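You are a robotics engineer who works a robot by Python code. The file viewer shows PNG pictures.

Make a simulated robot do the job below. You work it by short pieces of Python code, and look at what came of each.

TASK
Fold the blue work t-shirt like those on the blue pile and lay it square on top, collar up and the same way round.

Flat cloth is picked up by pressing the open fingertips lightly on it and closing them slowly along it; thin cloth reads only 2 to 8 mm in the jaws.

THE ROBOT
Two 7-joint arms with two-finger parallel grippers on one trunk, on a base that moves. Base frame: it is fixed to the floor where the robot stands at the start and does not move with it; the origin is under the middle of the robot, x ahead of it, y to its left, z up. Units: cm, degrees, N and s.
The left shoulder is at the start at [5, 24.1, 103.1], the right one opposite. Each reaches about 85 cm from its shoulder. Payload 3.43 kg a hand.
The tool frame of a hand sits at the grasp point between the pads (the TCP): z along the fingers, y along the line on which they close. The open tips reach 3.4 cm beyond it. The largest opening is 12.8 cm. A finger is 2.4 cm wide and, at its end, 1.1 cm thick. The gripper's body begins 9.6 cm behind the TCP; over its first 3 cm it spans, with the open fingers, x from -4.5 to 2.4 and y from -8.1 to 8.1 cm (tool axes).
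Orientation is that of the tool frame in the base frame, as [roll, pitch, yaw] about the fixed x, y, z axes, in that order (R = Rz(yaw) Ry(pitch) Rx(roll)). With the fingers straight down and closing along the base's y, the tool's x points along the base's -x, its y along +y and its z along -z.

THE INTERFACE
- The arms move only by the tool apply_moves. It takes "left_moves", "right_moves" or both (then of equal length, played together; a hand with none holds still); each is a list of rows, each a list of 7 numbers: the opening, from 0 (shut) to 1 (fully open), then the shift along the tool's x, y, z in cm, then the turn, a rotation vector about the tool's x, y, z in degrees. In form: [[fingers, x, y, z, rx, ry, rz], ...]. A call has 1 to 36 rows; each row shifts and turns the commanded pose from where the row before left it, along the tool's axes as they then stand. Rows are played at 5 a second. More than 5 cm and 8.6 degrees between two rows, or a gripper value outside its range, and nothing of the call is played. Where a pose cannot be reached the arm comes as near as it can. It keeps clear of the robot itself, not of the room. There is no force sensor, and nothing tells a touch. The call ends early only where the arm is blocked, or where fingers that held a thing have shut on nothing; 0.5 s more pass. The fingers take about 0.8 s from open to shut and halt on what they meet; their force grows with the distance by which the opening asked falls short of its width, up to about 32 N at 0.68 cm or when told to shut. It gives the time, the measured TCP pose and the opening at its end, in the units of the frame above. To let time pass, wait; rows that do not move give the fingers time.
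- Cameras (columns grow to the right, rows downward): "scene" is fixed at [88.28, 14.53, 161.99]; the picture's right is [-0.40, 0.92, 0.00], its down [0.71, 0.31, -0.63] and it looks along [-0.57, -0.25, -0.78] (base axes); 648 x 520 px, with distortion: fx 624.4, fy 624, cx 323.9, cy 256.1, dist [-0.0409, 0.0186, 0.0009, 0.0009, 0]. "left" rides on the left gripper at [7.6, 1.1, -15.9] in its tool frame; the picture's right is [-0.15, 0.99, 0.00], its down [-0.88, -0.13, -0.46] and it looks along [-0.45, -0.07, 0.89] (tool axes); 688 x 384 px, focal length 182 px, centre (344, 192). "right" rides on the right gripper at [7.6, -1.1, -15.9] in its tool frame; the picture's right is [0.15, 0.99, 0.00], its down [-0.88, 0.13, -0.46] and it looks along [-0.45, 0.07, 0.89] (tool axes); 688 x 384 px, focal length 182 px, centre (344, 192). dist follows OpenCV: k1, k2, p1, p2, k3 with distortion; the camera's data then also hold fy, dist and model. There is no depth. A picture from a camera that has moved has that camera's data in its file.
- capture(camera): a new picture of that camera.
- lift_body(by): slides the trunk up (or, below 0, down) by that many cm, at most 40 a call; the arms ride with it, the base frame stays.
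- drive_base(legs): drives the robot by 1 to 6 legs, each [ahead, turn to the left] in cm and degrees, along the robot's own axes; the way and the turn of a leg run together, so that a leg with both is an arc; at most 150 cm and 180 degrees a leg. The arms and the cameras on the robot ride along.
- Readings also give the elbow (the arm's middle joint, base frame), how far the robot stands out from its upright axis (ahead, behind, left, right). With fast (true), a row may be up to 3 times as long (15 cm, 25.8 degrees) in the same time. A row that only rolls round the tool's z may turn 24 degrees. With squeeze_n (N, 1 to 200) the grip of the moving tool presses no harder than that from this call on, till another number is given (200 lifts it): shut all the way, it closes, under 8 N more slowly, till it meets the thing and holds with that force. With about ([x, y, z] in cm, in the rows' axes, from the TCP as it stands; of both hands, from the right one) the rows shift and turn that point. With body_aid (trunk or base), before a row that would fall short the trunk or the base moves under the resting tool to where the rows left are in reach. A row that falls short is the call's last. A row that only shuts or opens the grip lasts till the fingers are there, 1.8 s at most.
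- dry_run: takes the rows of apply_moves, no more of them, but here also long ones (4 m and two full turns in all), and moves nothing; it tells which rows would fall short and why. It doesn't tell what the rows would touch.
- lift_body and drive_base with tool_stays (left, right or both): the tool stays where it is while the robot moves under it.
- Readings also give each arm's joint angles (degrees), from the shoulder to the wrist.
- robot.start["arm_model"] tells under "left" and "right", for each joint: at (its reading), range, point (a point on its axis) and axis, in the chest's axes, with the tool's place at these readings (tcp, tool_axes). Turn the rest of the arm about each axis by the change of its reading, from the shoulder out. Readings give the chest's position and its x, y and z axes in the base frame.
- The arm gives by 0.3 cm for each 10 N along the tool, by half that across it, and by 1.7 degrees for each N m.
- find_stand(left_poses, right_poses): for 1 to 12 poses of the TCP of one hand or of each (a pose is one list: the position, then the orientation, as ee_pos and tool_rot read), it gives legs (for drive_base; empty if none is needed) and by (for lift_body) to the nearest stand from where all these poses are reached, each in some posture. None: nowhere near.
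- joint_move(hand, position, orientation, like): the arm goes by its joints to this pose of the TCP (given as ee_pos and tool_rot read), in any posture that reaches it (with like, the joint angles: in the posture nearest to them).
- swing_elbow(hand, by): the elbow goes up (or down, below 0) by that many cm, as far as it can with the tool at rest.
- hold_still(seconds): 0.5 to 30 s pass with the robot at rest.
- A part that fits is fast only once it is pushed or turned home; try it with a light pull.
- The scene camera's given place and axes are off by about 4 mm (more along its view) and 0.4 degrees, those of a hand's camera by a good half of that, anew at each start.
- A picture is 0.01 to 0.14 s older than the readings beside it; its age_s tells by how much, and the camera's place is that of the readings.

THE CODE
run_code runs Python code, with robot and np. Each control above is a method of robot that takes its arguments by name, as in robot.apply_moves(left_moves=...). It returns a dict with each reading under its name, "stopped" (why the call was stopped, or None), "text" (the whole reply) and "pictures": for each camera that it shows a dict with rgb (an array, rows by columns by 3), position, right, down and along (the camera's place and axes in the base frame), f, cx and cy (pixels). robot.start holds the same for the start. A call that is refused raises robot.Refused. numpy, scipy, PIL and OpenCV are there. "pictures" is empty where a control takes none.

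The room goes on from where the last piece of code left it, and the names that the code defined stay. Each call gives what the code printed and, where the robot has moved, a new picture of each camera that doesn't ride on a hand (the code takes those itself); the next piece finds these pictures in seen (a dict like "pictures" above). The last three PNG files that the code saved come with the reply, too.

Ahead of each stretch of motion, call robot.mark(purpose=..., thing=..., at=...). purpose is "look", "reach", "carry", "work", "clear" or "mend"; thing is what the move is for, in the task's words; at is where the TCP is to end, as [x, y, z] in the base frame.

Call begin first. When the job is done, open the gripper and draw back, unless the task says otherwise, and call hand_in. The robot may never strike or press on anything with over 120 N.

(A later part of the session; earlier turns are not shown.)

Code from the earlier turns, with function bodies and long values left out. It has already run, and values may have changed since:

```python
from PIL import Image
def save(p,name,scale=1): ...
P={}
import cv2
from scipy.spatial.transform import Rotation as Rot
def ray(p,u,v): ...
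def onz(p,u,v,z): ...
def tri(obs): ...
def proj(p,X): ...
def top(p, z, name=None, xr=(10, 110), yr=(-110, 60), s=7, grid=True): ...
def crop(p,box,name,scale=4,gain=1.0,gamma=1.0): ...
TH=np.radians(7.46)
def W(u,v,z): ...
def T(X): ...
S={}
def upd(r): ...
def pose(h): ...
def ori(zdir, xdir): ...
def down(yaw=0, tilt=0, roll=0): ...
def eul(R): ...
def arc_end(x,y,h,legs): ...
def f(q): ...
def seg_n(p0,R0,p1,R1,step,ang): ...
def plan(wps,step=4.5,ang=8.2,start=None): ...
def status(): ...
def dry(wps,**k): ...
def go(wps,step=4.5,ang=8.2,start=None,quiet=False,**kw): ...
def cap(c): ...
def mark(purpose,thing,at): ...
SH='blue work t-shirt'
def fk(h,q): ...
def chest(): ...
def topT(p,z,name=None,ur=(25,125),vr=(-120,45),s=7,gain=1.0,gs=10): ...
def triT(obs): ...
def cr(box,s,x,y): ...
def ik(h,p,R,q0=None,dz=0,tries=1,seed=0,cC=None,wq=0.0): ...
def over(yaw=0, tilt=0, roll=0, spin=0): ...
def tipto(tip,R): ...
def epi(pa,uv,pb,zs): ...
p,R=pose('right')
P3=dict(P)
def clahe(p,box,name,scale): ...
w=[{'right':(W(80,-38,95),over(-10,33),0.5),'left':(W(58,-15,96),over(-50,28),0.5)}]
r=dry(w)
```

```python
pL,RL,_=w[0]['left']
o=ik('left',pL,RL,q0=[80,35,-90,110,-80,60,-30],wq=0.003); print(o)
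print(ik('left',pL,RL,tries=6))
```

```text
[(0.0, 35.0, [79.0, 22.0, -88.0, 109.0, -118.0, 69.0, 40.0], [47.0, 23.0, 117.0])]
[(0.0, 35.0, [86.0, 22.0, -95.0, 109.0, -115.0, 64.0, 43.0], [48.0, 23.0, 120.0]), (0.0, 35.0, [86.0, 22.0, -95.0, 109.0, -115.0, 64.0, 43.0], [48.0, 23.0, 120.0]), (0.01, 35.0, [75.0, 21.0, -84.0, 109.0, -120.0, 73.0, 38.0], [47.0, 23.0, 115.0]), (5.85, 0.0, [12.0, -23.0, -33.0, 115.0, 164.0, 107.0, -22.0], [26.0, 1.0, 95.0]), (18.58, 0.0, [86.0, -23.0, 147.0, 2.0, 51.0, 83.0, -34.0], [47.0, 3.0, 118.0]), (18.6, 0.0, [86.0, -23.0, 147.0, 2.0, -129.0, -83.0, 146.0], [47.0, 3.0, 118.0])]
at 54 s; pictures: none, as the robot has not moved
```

```python
mark('reach',SH,w[0]['right'][0])
go([{'right':w[0]['right']}],quiet=True)
mark('reach',SH,pL)
upd(robot.joint_move(hand='left',position=pL.tolist(),orientation=eul(RL),like=[84,22,-93,109,-116,65,42]))
status()
cap('left'); cap('right'); cap('scene'); P4=dict(P)
clahe(P['right'],(130,0,480,240),'a.png',4)
clahe(P['left'],(180,0,480,240),'b.png',4.5)
```

```text
left T [ 58. -15.  96.] z [ 0.3  -0.36 -0.88] x [ 0.57 -0.68  0.47] gap 7.68 q [82.0, 21.8, -91.1, 108.8, -116.2, 66.8, 41.4] elb [ 48.  23. 118.]
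right T [ 80.  -38.1  95. ] z [ 0.54 -0.09 -0.84] x [ 0.83 -0.14  0.55] gap 6.32 q [96.8, 37.4, -114.8, 78.6, -111.3, 51.8, 63.3] elb [ 44. -52. 124.]
t 59.3 chest [ 13.3 -10.2 122. ] stopped None
at 59 s; pictures: scene, a.png, b.png
```

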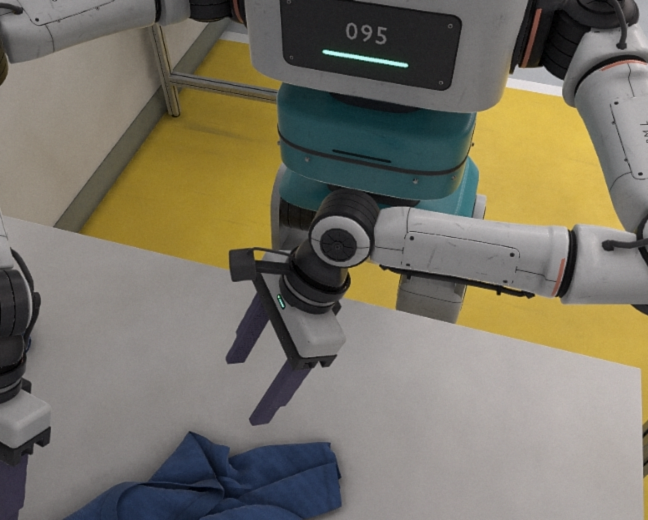

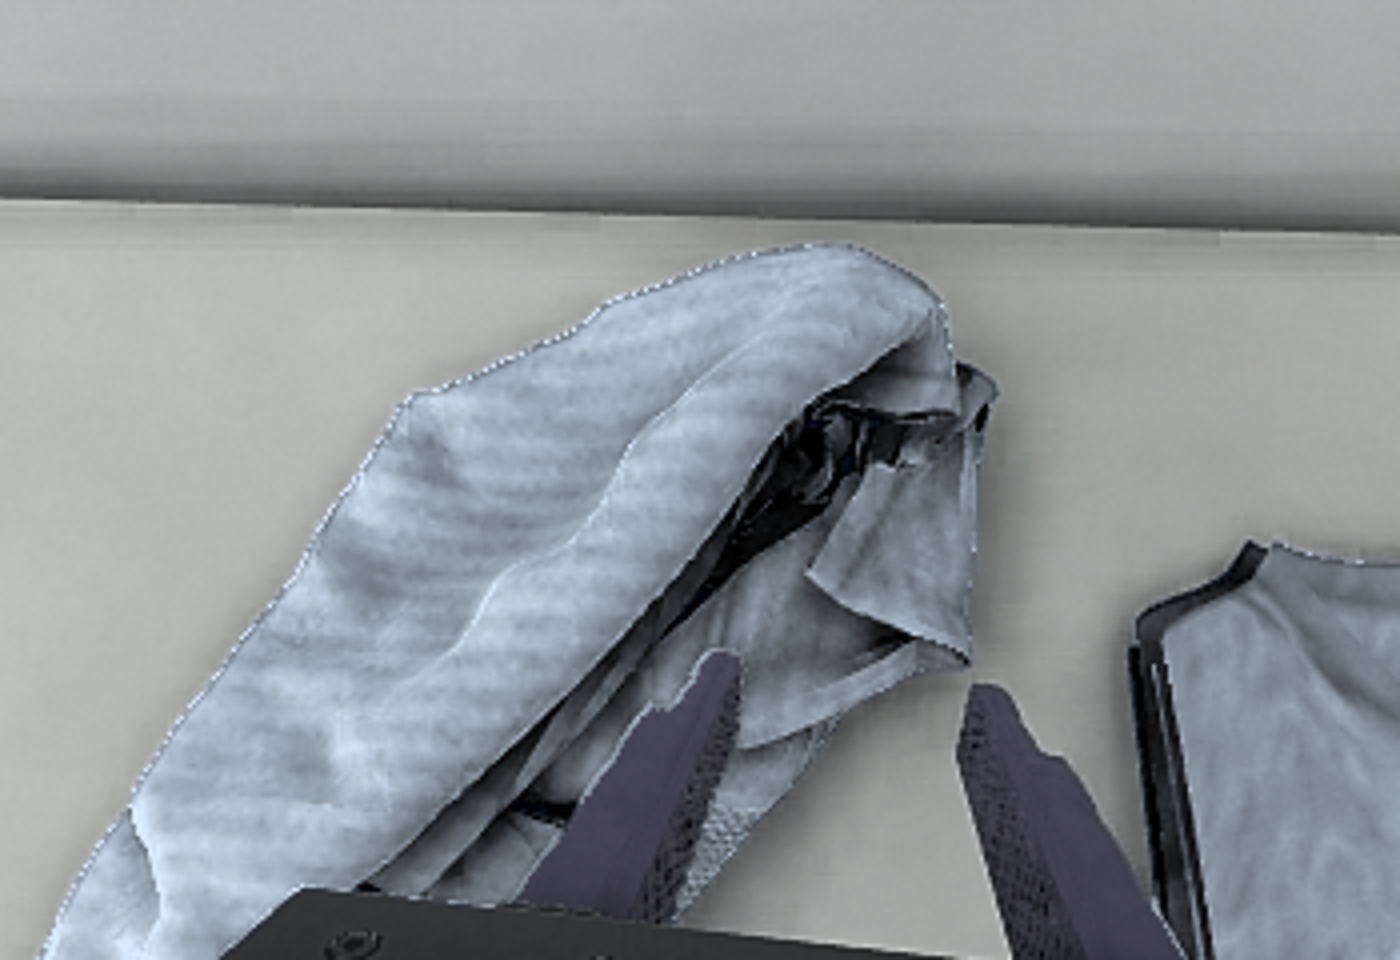

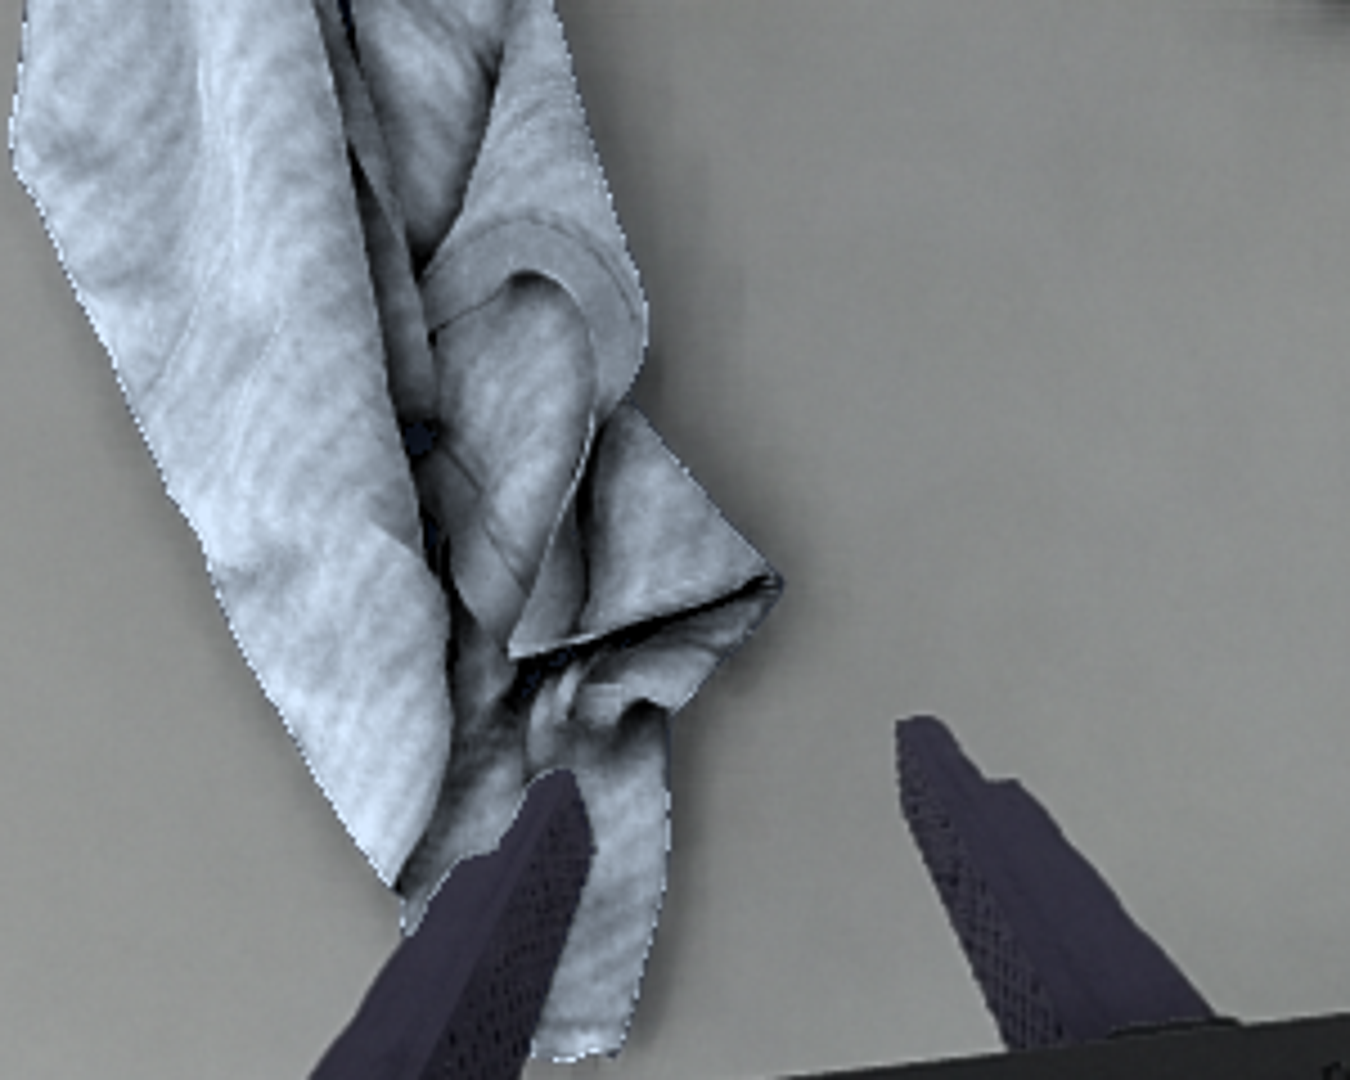

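```python
r3,r4,l4,s4=P3['right'],P4['right'],P4['left'],P4['scene']
R3=(210,15);R4=(130,0);L4=(180,0);S3=(60,415)
print('tipA',triT([(s4,*cr(S3,5,650,85)),(l4,*cr(L4,4.5,783,580)),(r3,*cr(R3,6,600,1112))]))
print('neck R',triT([(s4,*cr(S3,5,820,375)),(l4,*cr(L4,4.5,510,657)),(r3,*cr(R3,6,400,932))]))
print('shoulder R',triT([(s4,*cr(S3,5,845,157)),(l4,*cr(L4,4.5,672,710))]))
print('sleeve R tip',triT([(s4,*cr(S3,5,1350,137)),(l4,*cr(L4,4.5,622,1055)),(r3,*cr(R3,6,135,1150))]))
print('tipB',triT([(r4,*cr(R4,4,970,662)),(r3,*cr(R3,6,1205,603)),(P3['left'],*cr((315,70),9,483,178))]))
print('sleeve L tip',triT([(r4,*cr(R4,4,808,573)),(r3,*cr(R3,6,1058,470))]))
print('junction',triT([(r4,*cr(R4,4,838,712)),(r3,*cr(R3,6,1040,645))]))
print('gap end',triT([(r4,*cr(R4,4,505,808)),(r3,*cr(R3,6,708,680)),(l4,*cr(L4,4.5,420,275))]))
def enh(im):
    a=im.astype(float); m=(a[...,2]-a[...,0])>18
    g=a[...,2]*0.6+a[...,1]*0.4; lo,hi=np.percentile(g[m],[1,99.5])
    o=np.clip((g-lo)/(hi-lo),0,1)**1.1*255; o=np.stack([o*0.8,o*0.9,o],-1); o[~m]=a[~m]; return o.astype(np.uint8)
def topE(p,z,name=None,**k):
    q=dict(p); q['rgb']=enh(p['rgb']); return topT(q,z,name,**k)
a=topE(l4,83,None,ur=(54,84),vr=(-32,-2),s=26,gs=5); b=topE(s4,83,None,ur=(54,84),vr=(-32,-2),s=26,gs=5)
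Image.fromarray(np.hstack([a,b])).save('a.png')
a=topE(r4,83,None,ur=(72,102),vr=(-50,-20),s=26,gs=5); b=topE(r3,83,None,ur=(72,102),vr=(-50,-20),s=26,gs=5)
Image.fromarray(np.hstack([a,b])).save('b.png')
```

```text
tipA (array([ 62.7, -23.5,  84.4]), [0.39, 0.29, 0.15])
neck R (array([ 68.9, -15.9,  86.2]), [0.31, 0.28, 0.03])
shoulder R (array([ 63.3, -17.5,  85.5]), [0.22, 0.22])
sleeve R tip (array([58.5, -5.5, 83.2]), [0.31, 0.38, 0.19])
tipB (array([ 84.5, -43.2,  85.8]), [0.08, 0.07, 0.09])
sleeve L tip (array([ 88.4, -37.3,  84.9]), [0.04, 0.04])
junction (array([ 83.5, -38.5,  80.9]), [0.13, 0.13])
gap end (array([ 79.5, -25.9,  85.4]), [0.21, 0.23, 0.09])
at 59 s; pictures: a.png, b.png
```

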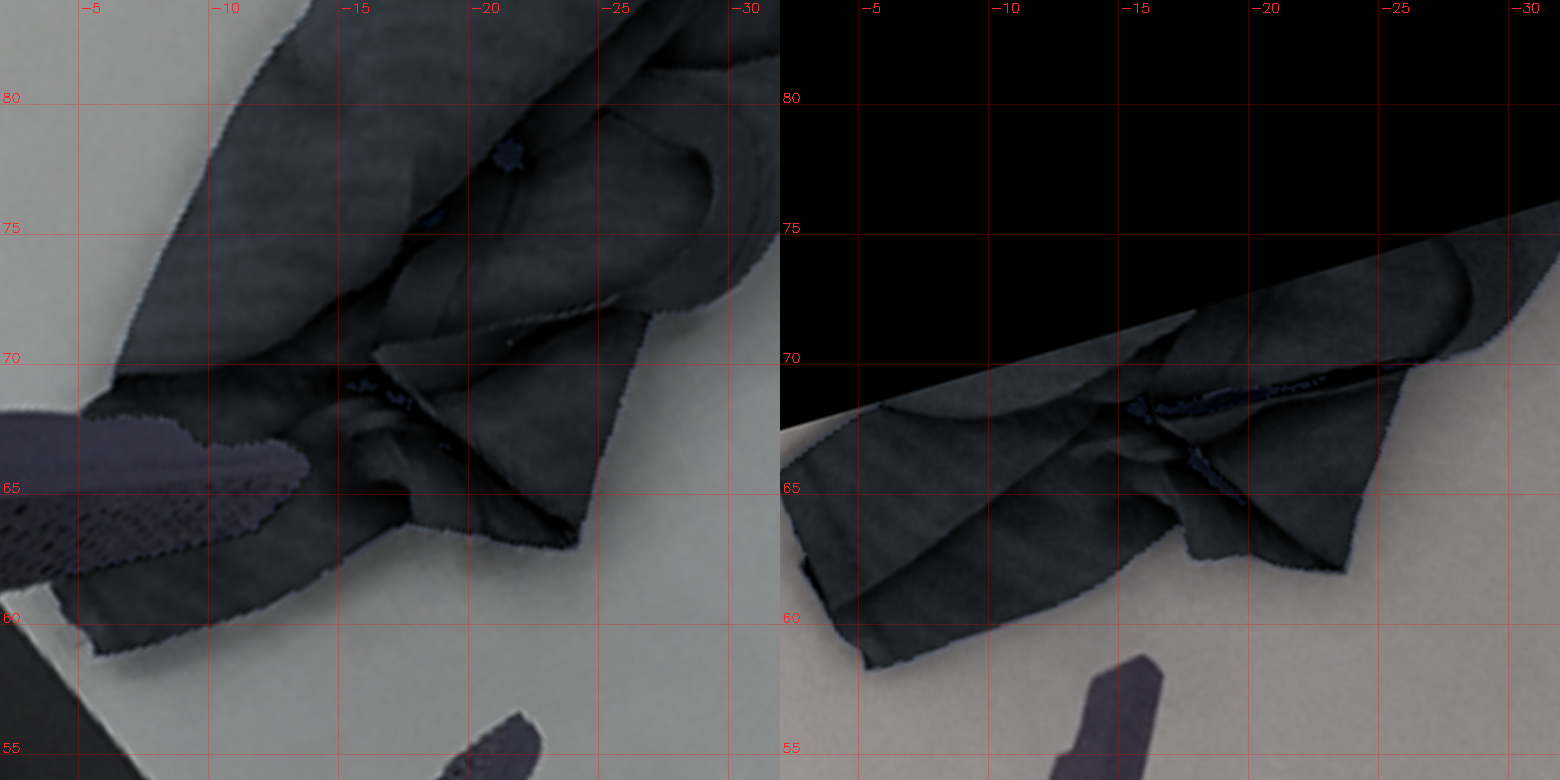

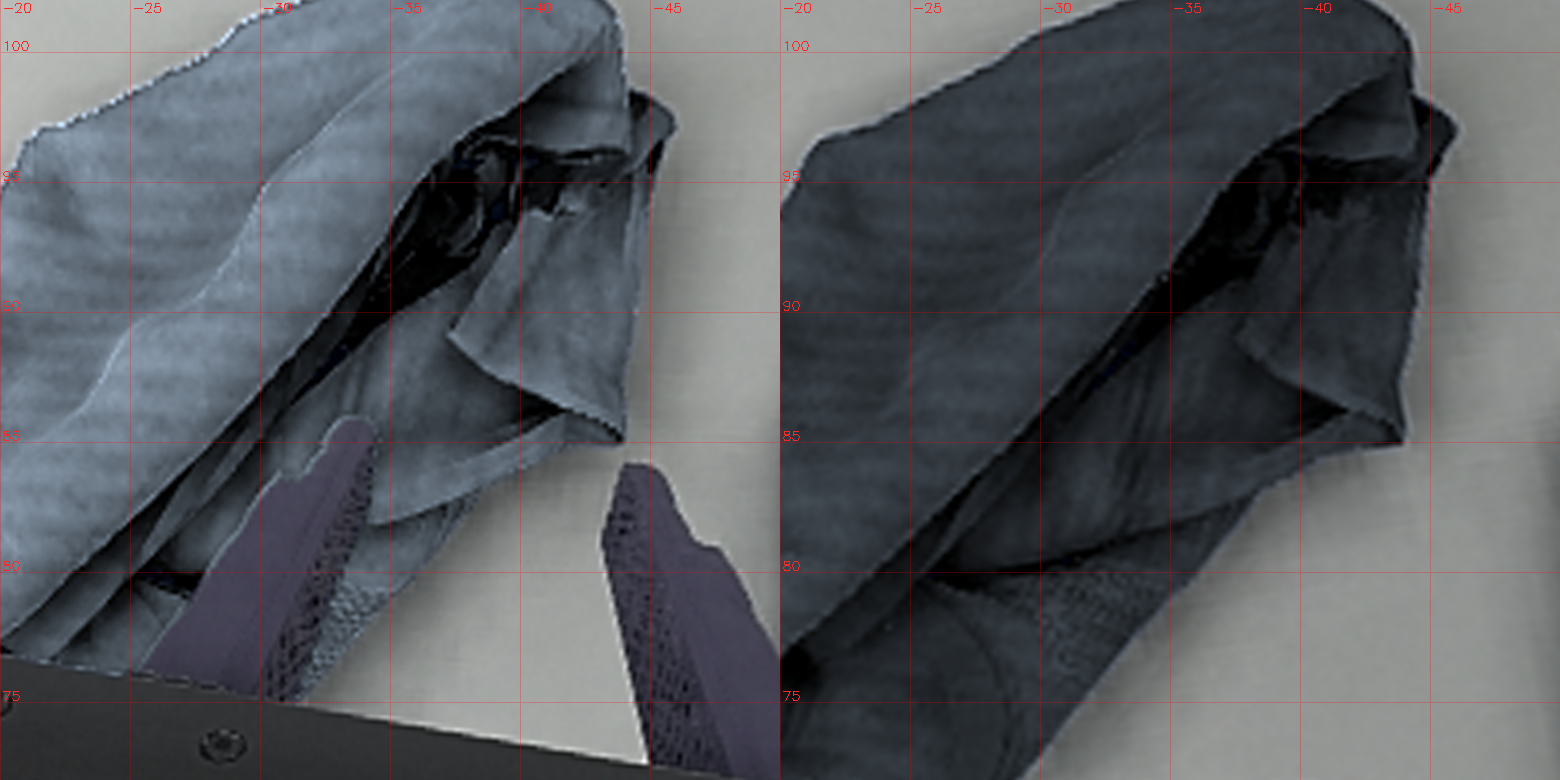

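```python
def edgeR(tilt,side,yaw=0,lean=0):
    # closing axis in the vertical plane along yaw; fingers tilted ahead by tilt; camera to the left (side=+1) or right (-1); lean>0 points fingers to the left
    return Rot.from_euler('z',yaw+np.degrees(TH),degrees=True)*Rot.from_euler('y',-tilt,degrees=True)*Rot.from_euler('x',lean,degrees=True)*Rot.from_euler('z',-np.degrees(TH),degrees=True)*over(90*side,0)
def chain(h,poses,q=None,**k):
    q=q or S[h+'_joint angles']
    for p,R in poses:
        o=ik(h,p,R,q0=q,wq=0.002,**k)[0]; q=o[2]; print('  ',h,T(p).round(0),o)
for side in(1,-1):
    print('side',side)
    Rr=edgeR(35,side,10); Rl=edgeR(0,side,0,-20)
    chain('right',[(W(81,-39,91),Rr),(tipto(W(84.7,-39.3,83.8),Rr),Rr),(W(70,-36,120),edgeR(55,side)),(W(65,-36,152),edgeR(80,side)),(W(96,-36,144),edgeR(95,side)),(W(68,-36,114),edgeR(50,side)),(W(40,-36,87),edgeR(5,side))])
    chain('left',[(W(63,-16,91),Rl),(tipto(W(63,-17.5,82.6),Rl),Rl),(W(66,5,120),edgeR(55,side)),(W(65,15,152),edgeR(80,side)),(W(96,15,144),edgeR(95,side)),(W(68,15,114),edgeR(50,side)),(W(40,15,87),edgeR(5,side))])
```

```text
side 1
   right [ 81. -39.  91.] (0.0, 37.0, [88.0, 42.0, -110.0, 73.0, -104.0, 38.0, -58.0], [42.0, -54.0, 121.0])
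   right [ 83. -40.  87.] (0.0, 45.0, [79.0, 38.0, -102.0, 62.0, -104.0, 36.0, -66.0], [43.0, -52.0, 117.0])
   right [ 70. -36. 120.] (0.0, 25.0, [106.0, 60.0, -86.0, 119.0, -122.0, 74.0, -28.0], [34.0, -60.0, 127.0])
   right [ 65. -36. 152.] (0.0, 33.0, [132.0, 51.0, -73.0, 102.0, -115.0, 82.0, -41.0], [33.0, -57.0, 137.0])
   right [ 96. -36. 144.] (0.0, 19.0, [108.0, 23.0, -84.0, 45.0, -145.0, 27.0, -38.0], [46.0, -45.0, 131.0])
   right [ 68. -36. 114.] (0.0, 21.0, [104.0, 62.0, -92.0, 123.0, -123.0, 72.0, -24.0], [34.0, -61.0, 126.0])
   right [ 40. -36.  87.] (0.0, 1.0, [74.0, 73.0, -105.0, 143.0, -123.0, 75.0, -14.0], [28.0, -63.0, 118.0])
   left [ 63. -16.  91.] (0.0, 20.0, [74.0, 12.0, -82.0, 76.0, -98.0, 73.0, 152.0], [48.0, 18.0, 114.0])
   left [ 63. -16.  86.] (0.0, 22.0, [69.0, 10.0, -85.0, 72.0, -100.0, 68.0, 150.0], [47.0, 17.0, 111.0])
   left [ 66.   5. 120.] (0.0, 7.0, [97.0, 43.0, -73.0, 125.0, -128.0, 94.0, 165.0], [42.0, 34.0, 125.0])
   left [ 65.  15. 152.] (0.0, 27.0, [124.0, 48.0, -62.0, 102.0, -120.0, 88.0, 137.0], [36.0, 36.0, 135.0])
   left [ 96.  15. 144.] (0.0, 14.0, [103.0, 23.0, -71.0, 46.0, -150.0, 31.0, 135.0], [47.0, 24.0, 129.0])
   left [ 68.  15. 114.] (0.0, 19.0, [92.0, 62.0, -77.0, 124.0, -126.0, 78.0, 153.0], [35.0, 40.0, 123.0])
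   left [40. 15. 87.] (0.0, 0.0, [59.0, 73.0, -90.0, 144.0, -124.0, 79.0, 165.0], [28.0, 43.0, 116.0])
side -1
   right [ 81. -39.  91.] (0.0, 50.0, [81.0, 43.0, -97.0, 73.0, -110.0, 43.0, 119.0], [42.0, -54.0, 118.0])
   right [ 83. -40.  87.] (0.0, 54.0, [74.0, 38.0, -93.0, 62.0, -109.0, 40.0, 112.0], [43.0, -52.0, 115.0])
   right [ 70. -36. 120.] (0.0, 23.0, [97.0, 59.0, -75.0, 119.0, -124.0, 78.0, 149.0], [35.0, -60.0, 125.0])
   right [ 65. -36. 152.] (0.0, 29.0, [126.0, 49.0, -65.0, 102.0, -118.0, 86.0, 137.0], [35.0, -57.0, 135.0])
   right [ 96. -36. 144.] (0.0, 16.0, [104.0, 22.0, -73.0, 45.0, -148.0, 29.0, 135.0], [46.0, -45.0, 130.0])
   right [ 68. -36. 114.] (0.0, 19.0, [93.0, 62.0, -79.0, 123.0, -125.0, 76.0, 153.0], [34.0, -61.0, 123.0])
   right [ 40. -36.  87.] (0.0, 1.0, [61.0, 73.0, -91.0, 143.0, -123.0, 78.0, 164.0], [27.0, -64.0, 117.0])
   left [ 63. -16.  91.] (0.0, 35.0, [77.0, 12.0, -87.0, 76.0, -94.0, 69.0, -27.0], [48.0, 18.0, 115.0])
   left [ 63. -16.  86.] (0.0, 33.0, [72.0, 10.0, -90.0, 72.0, -96.0, 64.0, -30.0], [48.0, 17.0, 113.0])
   left [ 66.   5. 120.] (0.0, 19.0, [108.0, 45.0, -86.0, 125.0, -124.0, 87.0, -10.0], [41.0, 34.0, 130.0])
   left [ 65.  15. 152.] (0.0, 32.0, [132.0, 50.0, -72.0, 102.0, -116.0, 83.0, -40.0], [34.0, 36.0, 137.0])
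   left [ 96.  15. 144.] (0.0, 18.0, [108.0, 24.0, -84.0, 46.0, -146.0, 28.0, -36.0], [46.0, 25.0, 131.0])
   left [ 68.  15. 114.] (0.0, 20.0, [105.0, 63.0, -92.0, 124.0, -123.0, 73.0, -23.0], [34.0, 40.0, 126.0])
   left [40. 15. 87.] (0.0, 0.0, [74.0, 72.0, -105.0, 144.0, -123.0, 76.0, -13.0], [29.0, 43.0, 118.0])
at 59 s; pictures: none, as the robot has not moved
```

```python
Rr=edgeR(35,1,10); Rl=edgeR(0,-1,0,-20)
gR=tipto(W(84.6,-39.1,83.8),Rr); gL=tipto(W(63.1,-17.7,82.9),Rl)
w=[{'right':(gR-5*Rr.apply([0,0,1]),Rr,0.3),'left':(gL-5.5*Rl.apply([0,0,1]),Rl,0.32)}]
r=dry(w)
def fingers(p,h,pos,R,gap,im,box,scale):
    # draw where the pad tips would be
    for s in(1,-1):
        pts=[pos+R.apply([x,s*gap/2+s*t,3.4]) for x,t in((-1.2,0),(1.2,0),(1.2,1.1),(-1.2,1.1))]
        uv=(proj(p,np.array(pts))-box[:2]+0.5)*scale
        cv2.polylines(im,[uv.astype(np.int32)],True,(255,60,0),1)
    return im
def show(p,box,scale,items,name=None):
    im=np.array(clahe(p,box,None,scale))
    for pos,R,gap in items: fingers(p,None,pos,R,gap,im,np.array(box),scale)
    if name: Image.fromarray(im).save(name)
    return im
if 'every row' in r['text']:
    mark('reach',SH,gR)
    go(w)
    cap('left'); cap('right'); P5=dict(P)
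    show(P['right'],(200,20,490,250),4.5,[(gR,Rr,3.8)],'a.png')
    show(P['left'],(200,20,490,250),4.5,[(gL,Rl,4.1)],'b.png')
```

```text
14 rows: every row is in reach
left T [ 63.  -14.7  91.3] z [ 0.   -0.35 -0.94] x [ 0.   -0.94  0.35] gap 4.08 q [79.4, 14.7, -90.4, 78.6, -90.4, 66.8, -27.3] elb [ 48.  20. 116.]
right T [ 79.8 -40.   90.6] z [ 0.57  0.1  -0.82] x [-0.17  0.98 -0.01] gap 3.74 q [96.8, 41.3, -125.4, 76.4, -99.3, 30.2, -53.8] elb [ 42. -54. 124.]
t 62.7 chest [ 13.3 -10.2 122.1] stopped None
at 63 s; pictures: scene, a.png, b.png
```

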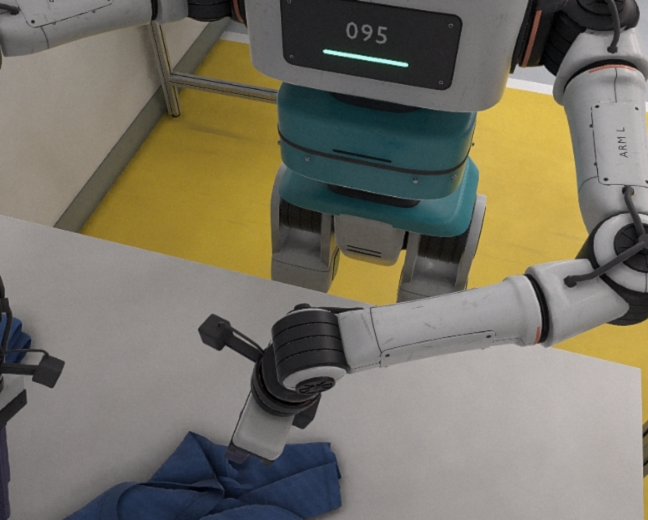

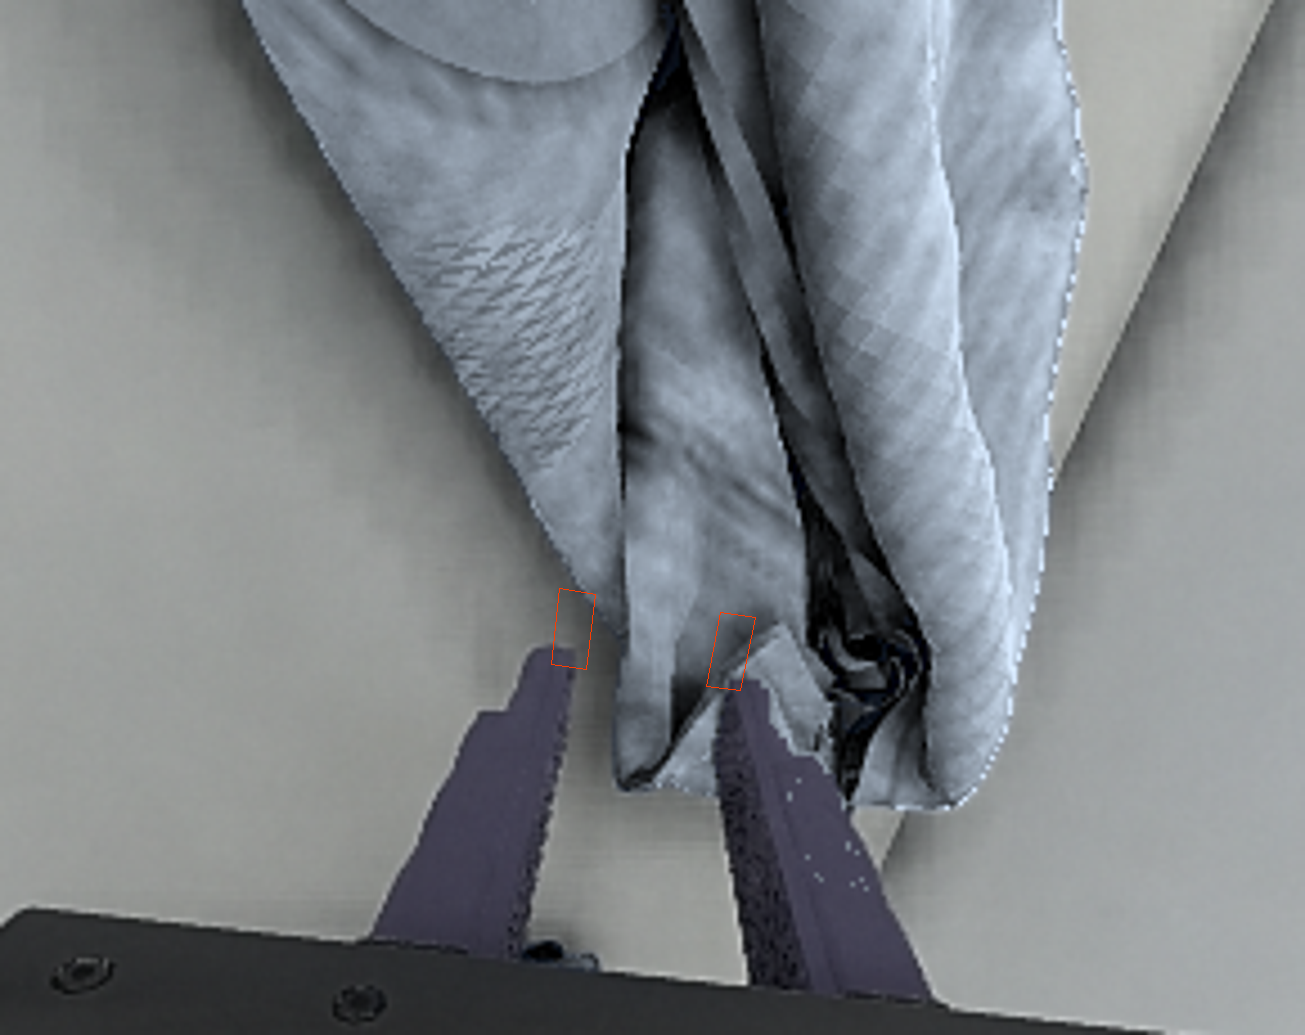

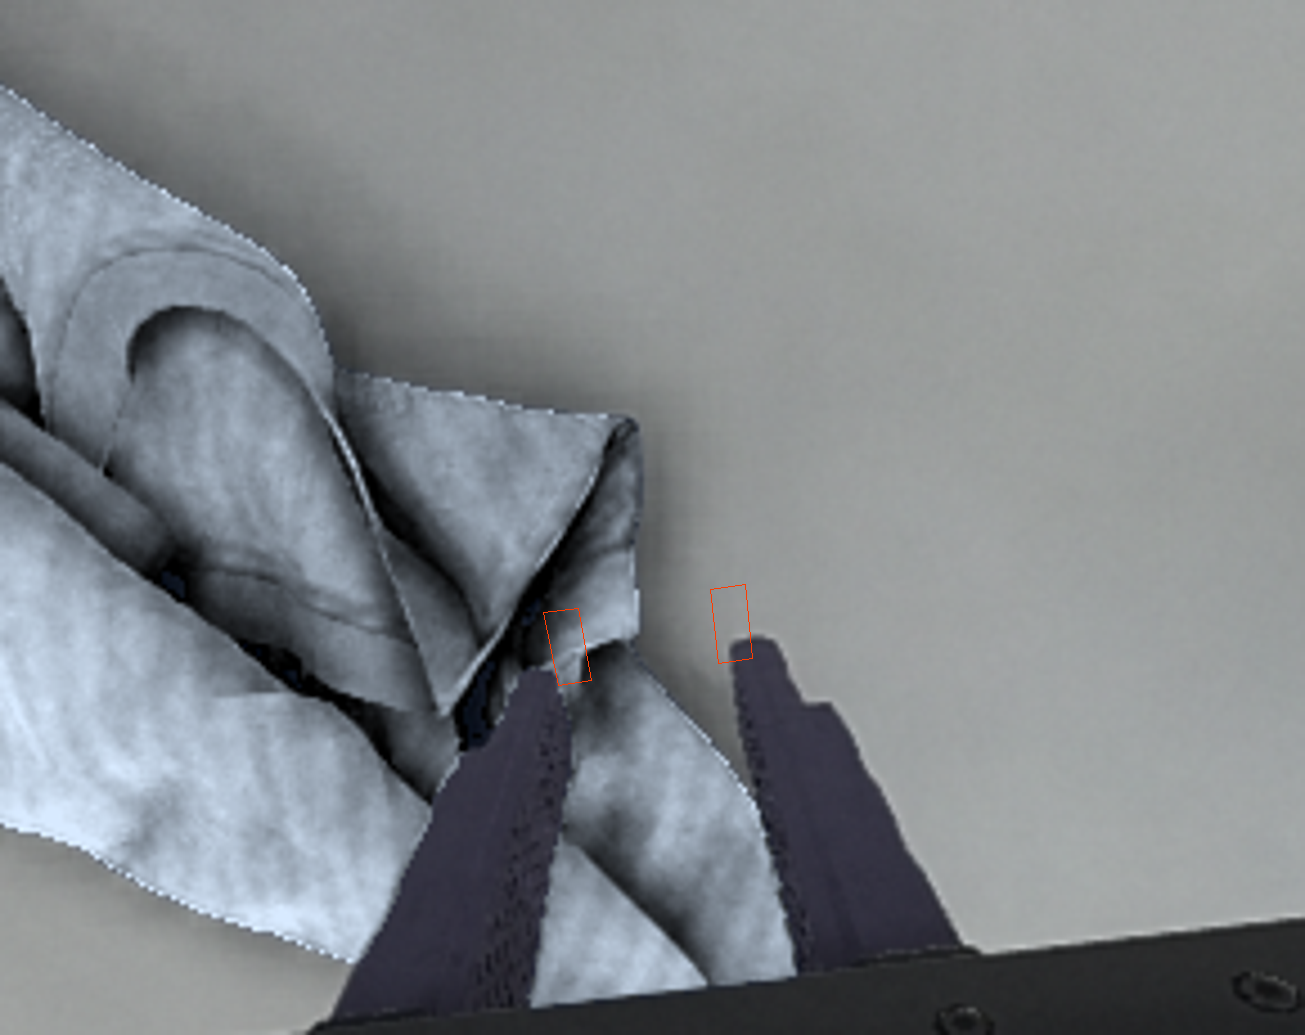

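```python
gR=tipto(W(84.4,-38.9,83.8),Rr); gL=tipto(W(63.5,-17.6,82.8),Rl)
mark('reach',SH,gR)
go([{'right':(gR,Rr,0.26),'left':(gL,Rl,0.3),'step':2}])
cap('left'); cap('right')
a=show(P['right'],(260,90,430,240),5,[]); b=show(P['left'],(260,90,430,240),5,[])
Image.fromarray(np.hstack([b,a])).save('a.png')
```

```text
left T [ 63.6 -16.4  86. ] z [-0.   -0.34 -0.94] x [-0.   -0.94  0.34] gap 3.77 q [74.5, 9.4, -92.5, 70.0, -92.5, 62.9, -31.1] elb [ 48.  17. 114.]
right T [ 82.5 -39.2  86.6] z [ 0.56  0.1  -0.82] x [-0.17  0.99  0.  ] gap 3.33 q [88.7, 34.6, -122.3, 63.2, -92.8, 27.5, -61.5] elb [ 44. -51. 120.]
t 64.0 chest [ 13.3 -10.2 122.1] stopped None
at 64 s; pictures: scene, a.png
```

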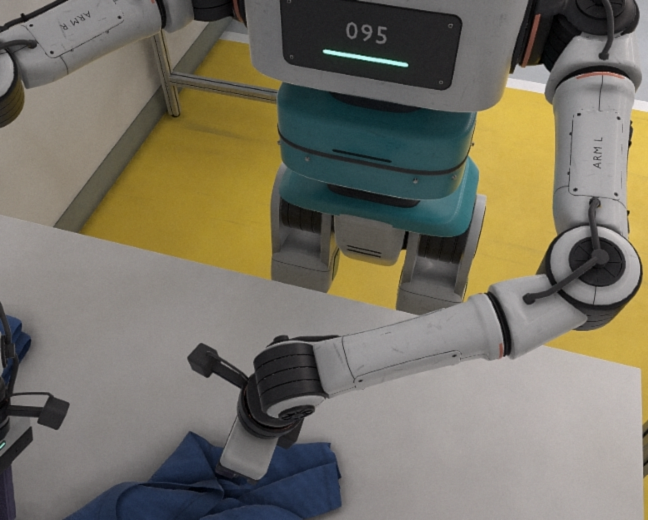

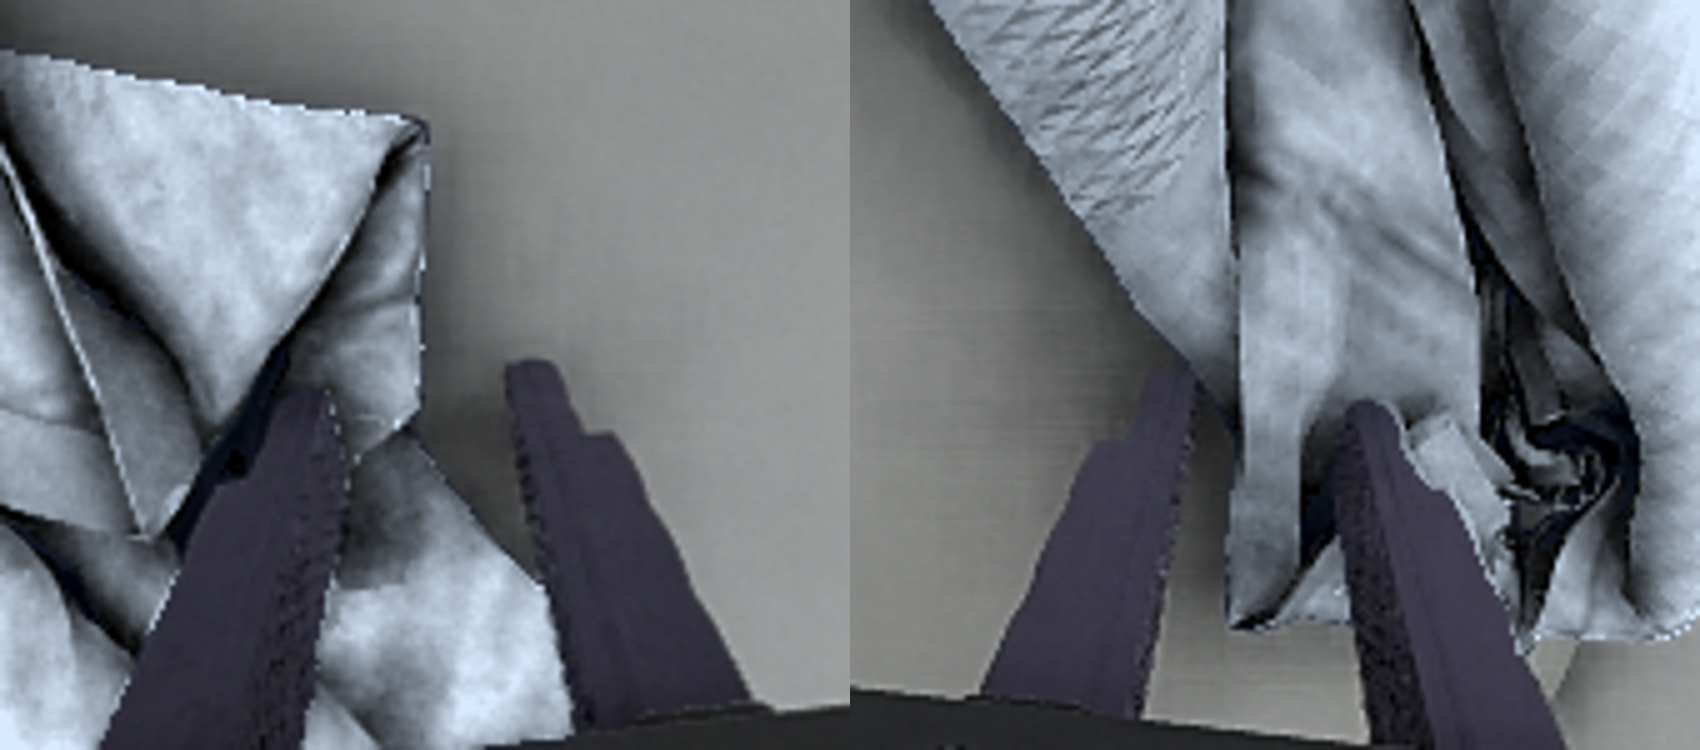

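```python
go([{'right':(None,None,0),'left':(None,None,0),'n':5},{'right':(None,None,0),'left':(None,None,0),'n':1}])
cap('left'); cap('right')
a=show(P['right'],(260,90,430,240),5,[]); b=show(P['left'],(260,90,430,240),5,[])
Image.fromarray(np.hstack([b,a])).save('a.png')
w=[{'right':(W(78,-37,102),edgeR(42,1,5),0),'left':(W(63,-8,102),edgeR(25,-1,0,-15),0)}]
if min(S['left_finger_gap'],S['right_finger_gap'])>0.12 and 'every row' in dry(w)['text']:
    mark('work',SH,W(62,-33,154))
    go(w,step=3.5)
    cap('left'); cap('right')
    Image.fromarray(np.vstack([P['left']['rgb'],P['right']['rgb']])).resize((1376,1536),Image.BICUBIC).save('b.png')
```

```text
left T [ 63.6 -16.4  86.1] z [-0.   -0.34 -0.94] x [-0.   -0.94  0.34] gap 0.31 q [74.6, 9.5, -92.5, 70.2, -92.6, 62.9, -30.9] elb [ 48.  17. 114.]
right T [ 82.5 -39.2  86.7] z [ 0.56  0.1  -0.82] x [-0.17  0.99  0.  ] gap 0.31 q [88.8, 34.6, -122.4, 63.4, -92.9, 27.5, -61.4] elb [ 44. -51. 120.]
t 66.0 chest [ 13.3 -10.2 122.1] stopped None
5 rows: every row is in reach
left T [ 63.1  -8.1 102. ] z [ 0.4  -0.26 -0.88] x [-0.11 -0.97  0.23] gap 0.27 q [94.0, 29.4, -93.3, 109.4, -109.5, 69.0, -8.3] elb [ 46.  27. 124.]
right T [ 78.  -37.  101.9] z [ 0.67  0.05 -0.74] x [-0.08  1.   -0.  ] gap 0.31 q [107.0, 47.7, -118.5, 94.5, -115.4, 44.1, -33.1] elb [ 40. -56. 128.]
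t 67.8 chest [ 13.3 -10.2 122. ] stopped None
at 68 s; pictures: scene, a.png, b.png
```

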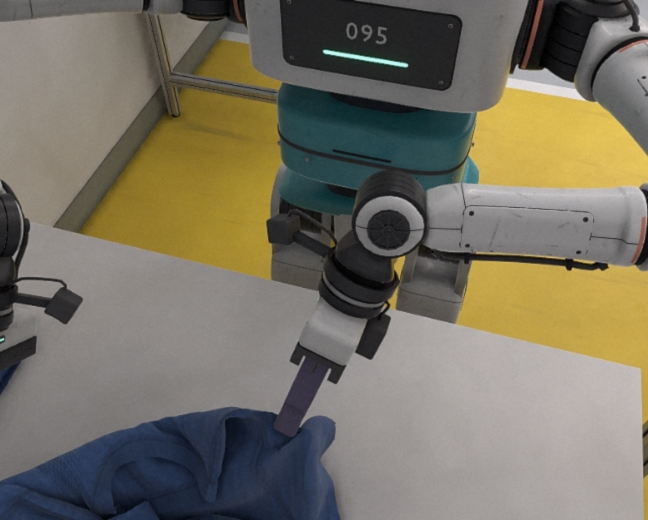

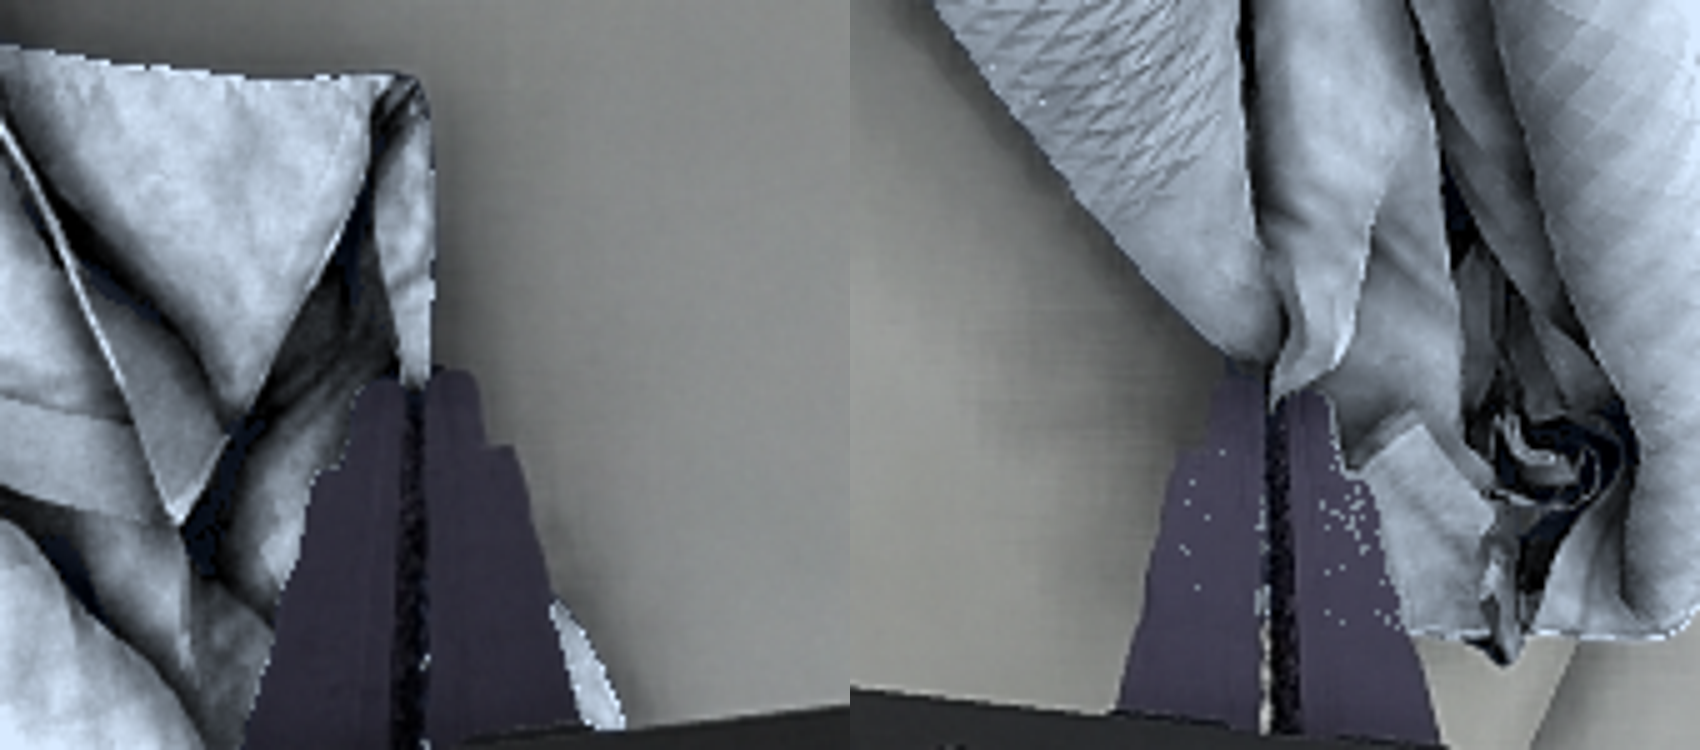

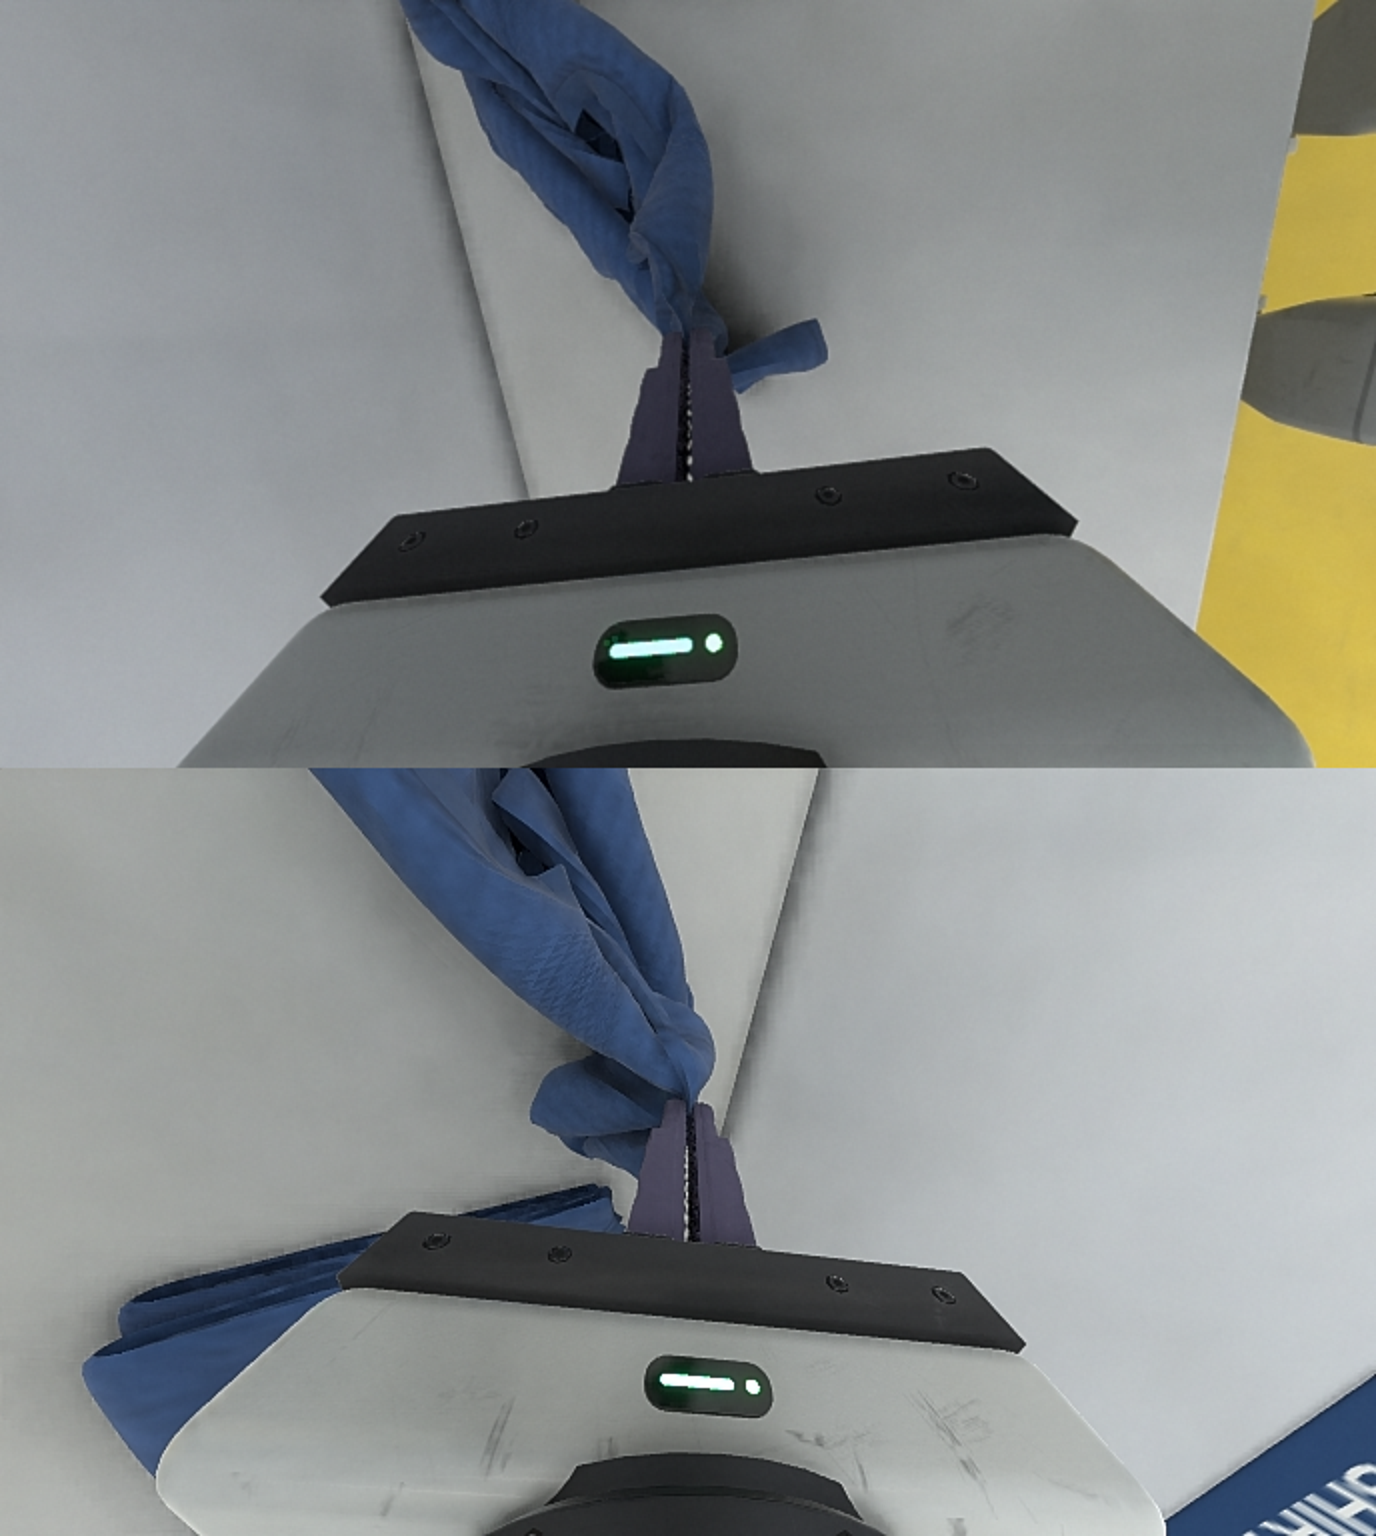

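```python
w=[{'right':(W(68,-31,125),edgeR(55,1),0),'left':(W(64,7,125),edgeR(50,-1),0)},
   {'right':(W(60,-29,150),edgeR(68,1),0),'left':(W(60,11,150),edgeR(68,-1),0)}]
if 'every row' in dry(w)['text']:
    mark('work',SH,w[-1]['right'][0])
    go(w)
    cap('left'); cap('right')
    Image.fromarray(np.vstack([P['left']['rgb'],P['right']['rgb']])).resize((1032,1152),Image.BICUBIC).save('b.png')
```

```text
13 rows: every row is in reach
left T [ 59.8  10.9 150.1] z [ 0.93 -0.   -0.37] x [-0.01 -1.   -0.01] gap 0.27 q [139.4, 44.5, -73.2, 101.5, -102.6, 95.8, -36.0] elb [ 33.  34. 140.]
right T [ 59.9 -29.2 150. ] z [ 0.93  0.   -0.37] x [-0.  1. -0.] gap 0.31 q [151.7, 42.1, -90.1, 100.6, -95.4, 86.1, -31.6] elb [ 30. -54. 143.]
t 72.6 chest [ 13.3 -10.2 122. ] stopped None
at 73 s; pictures: scene, b.png
```

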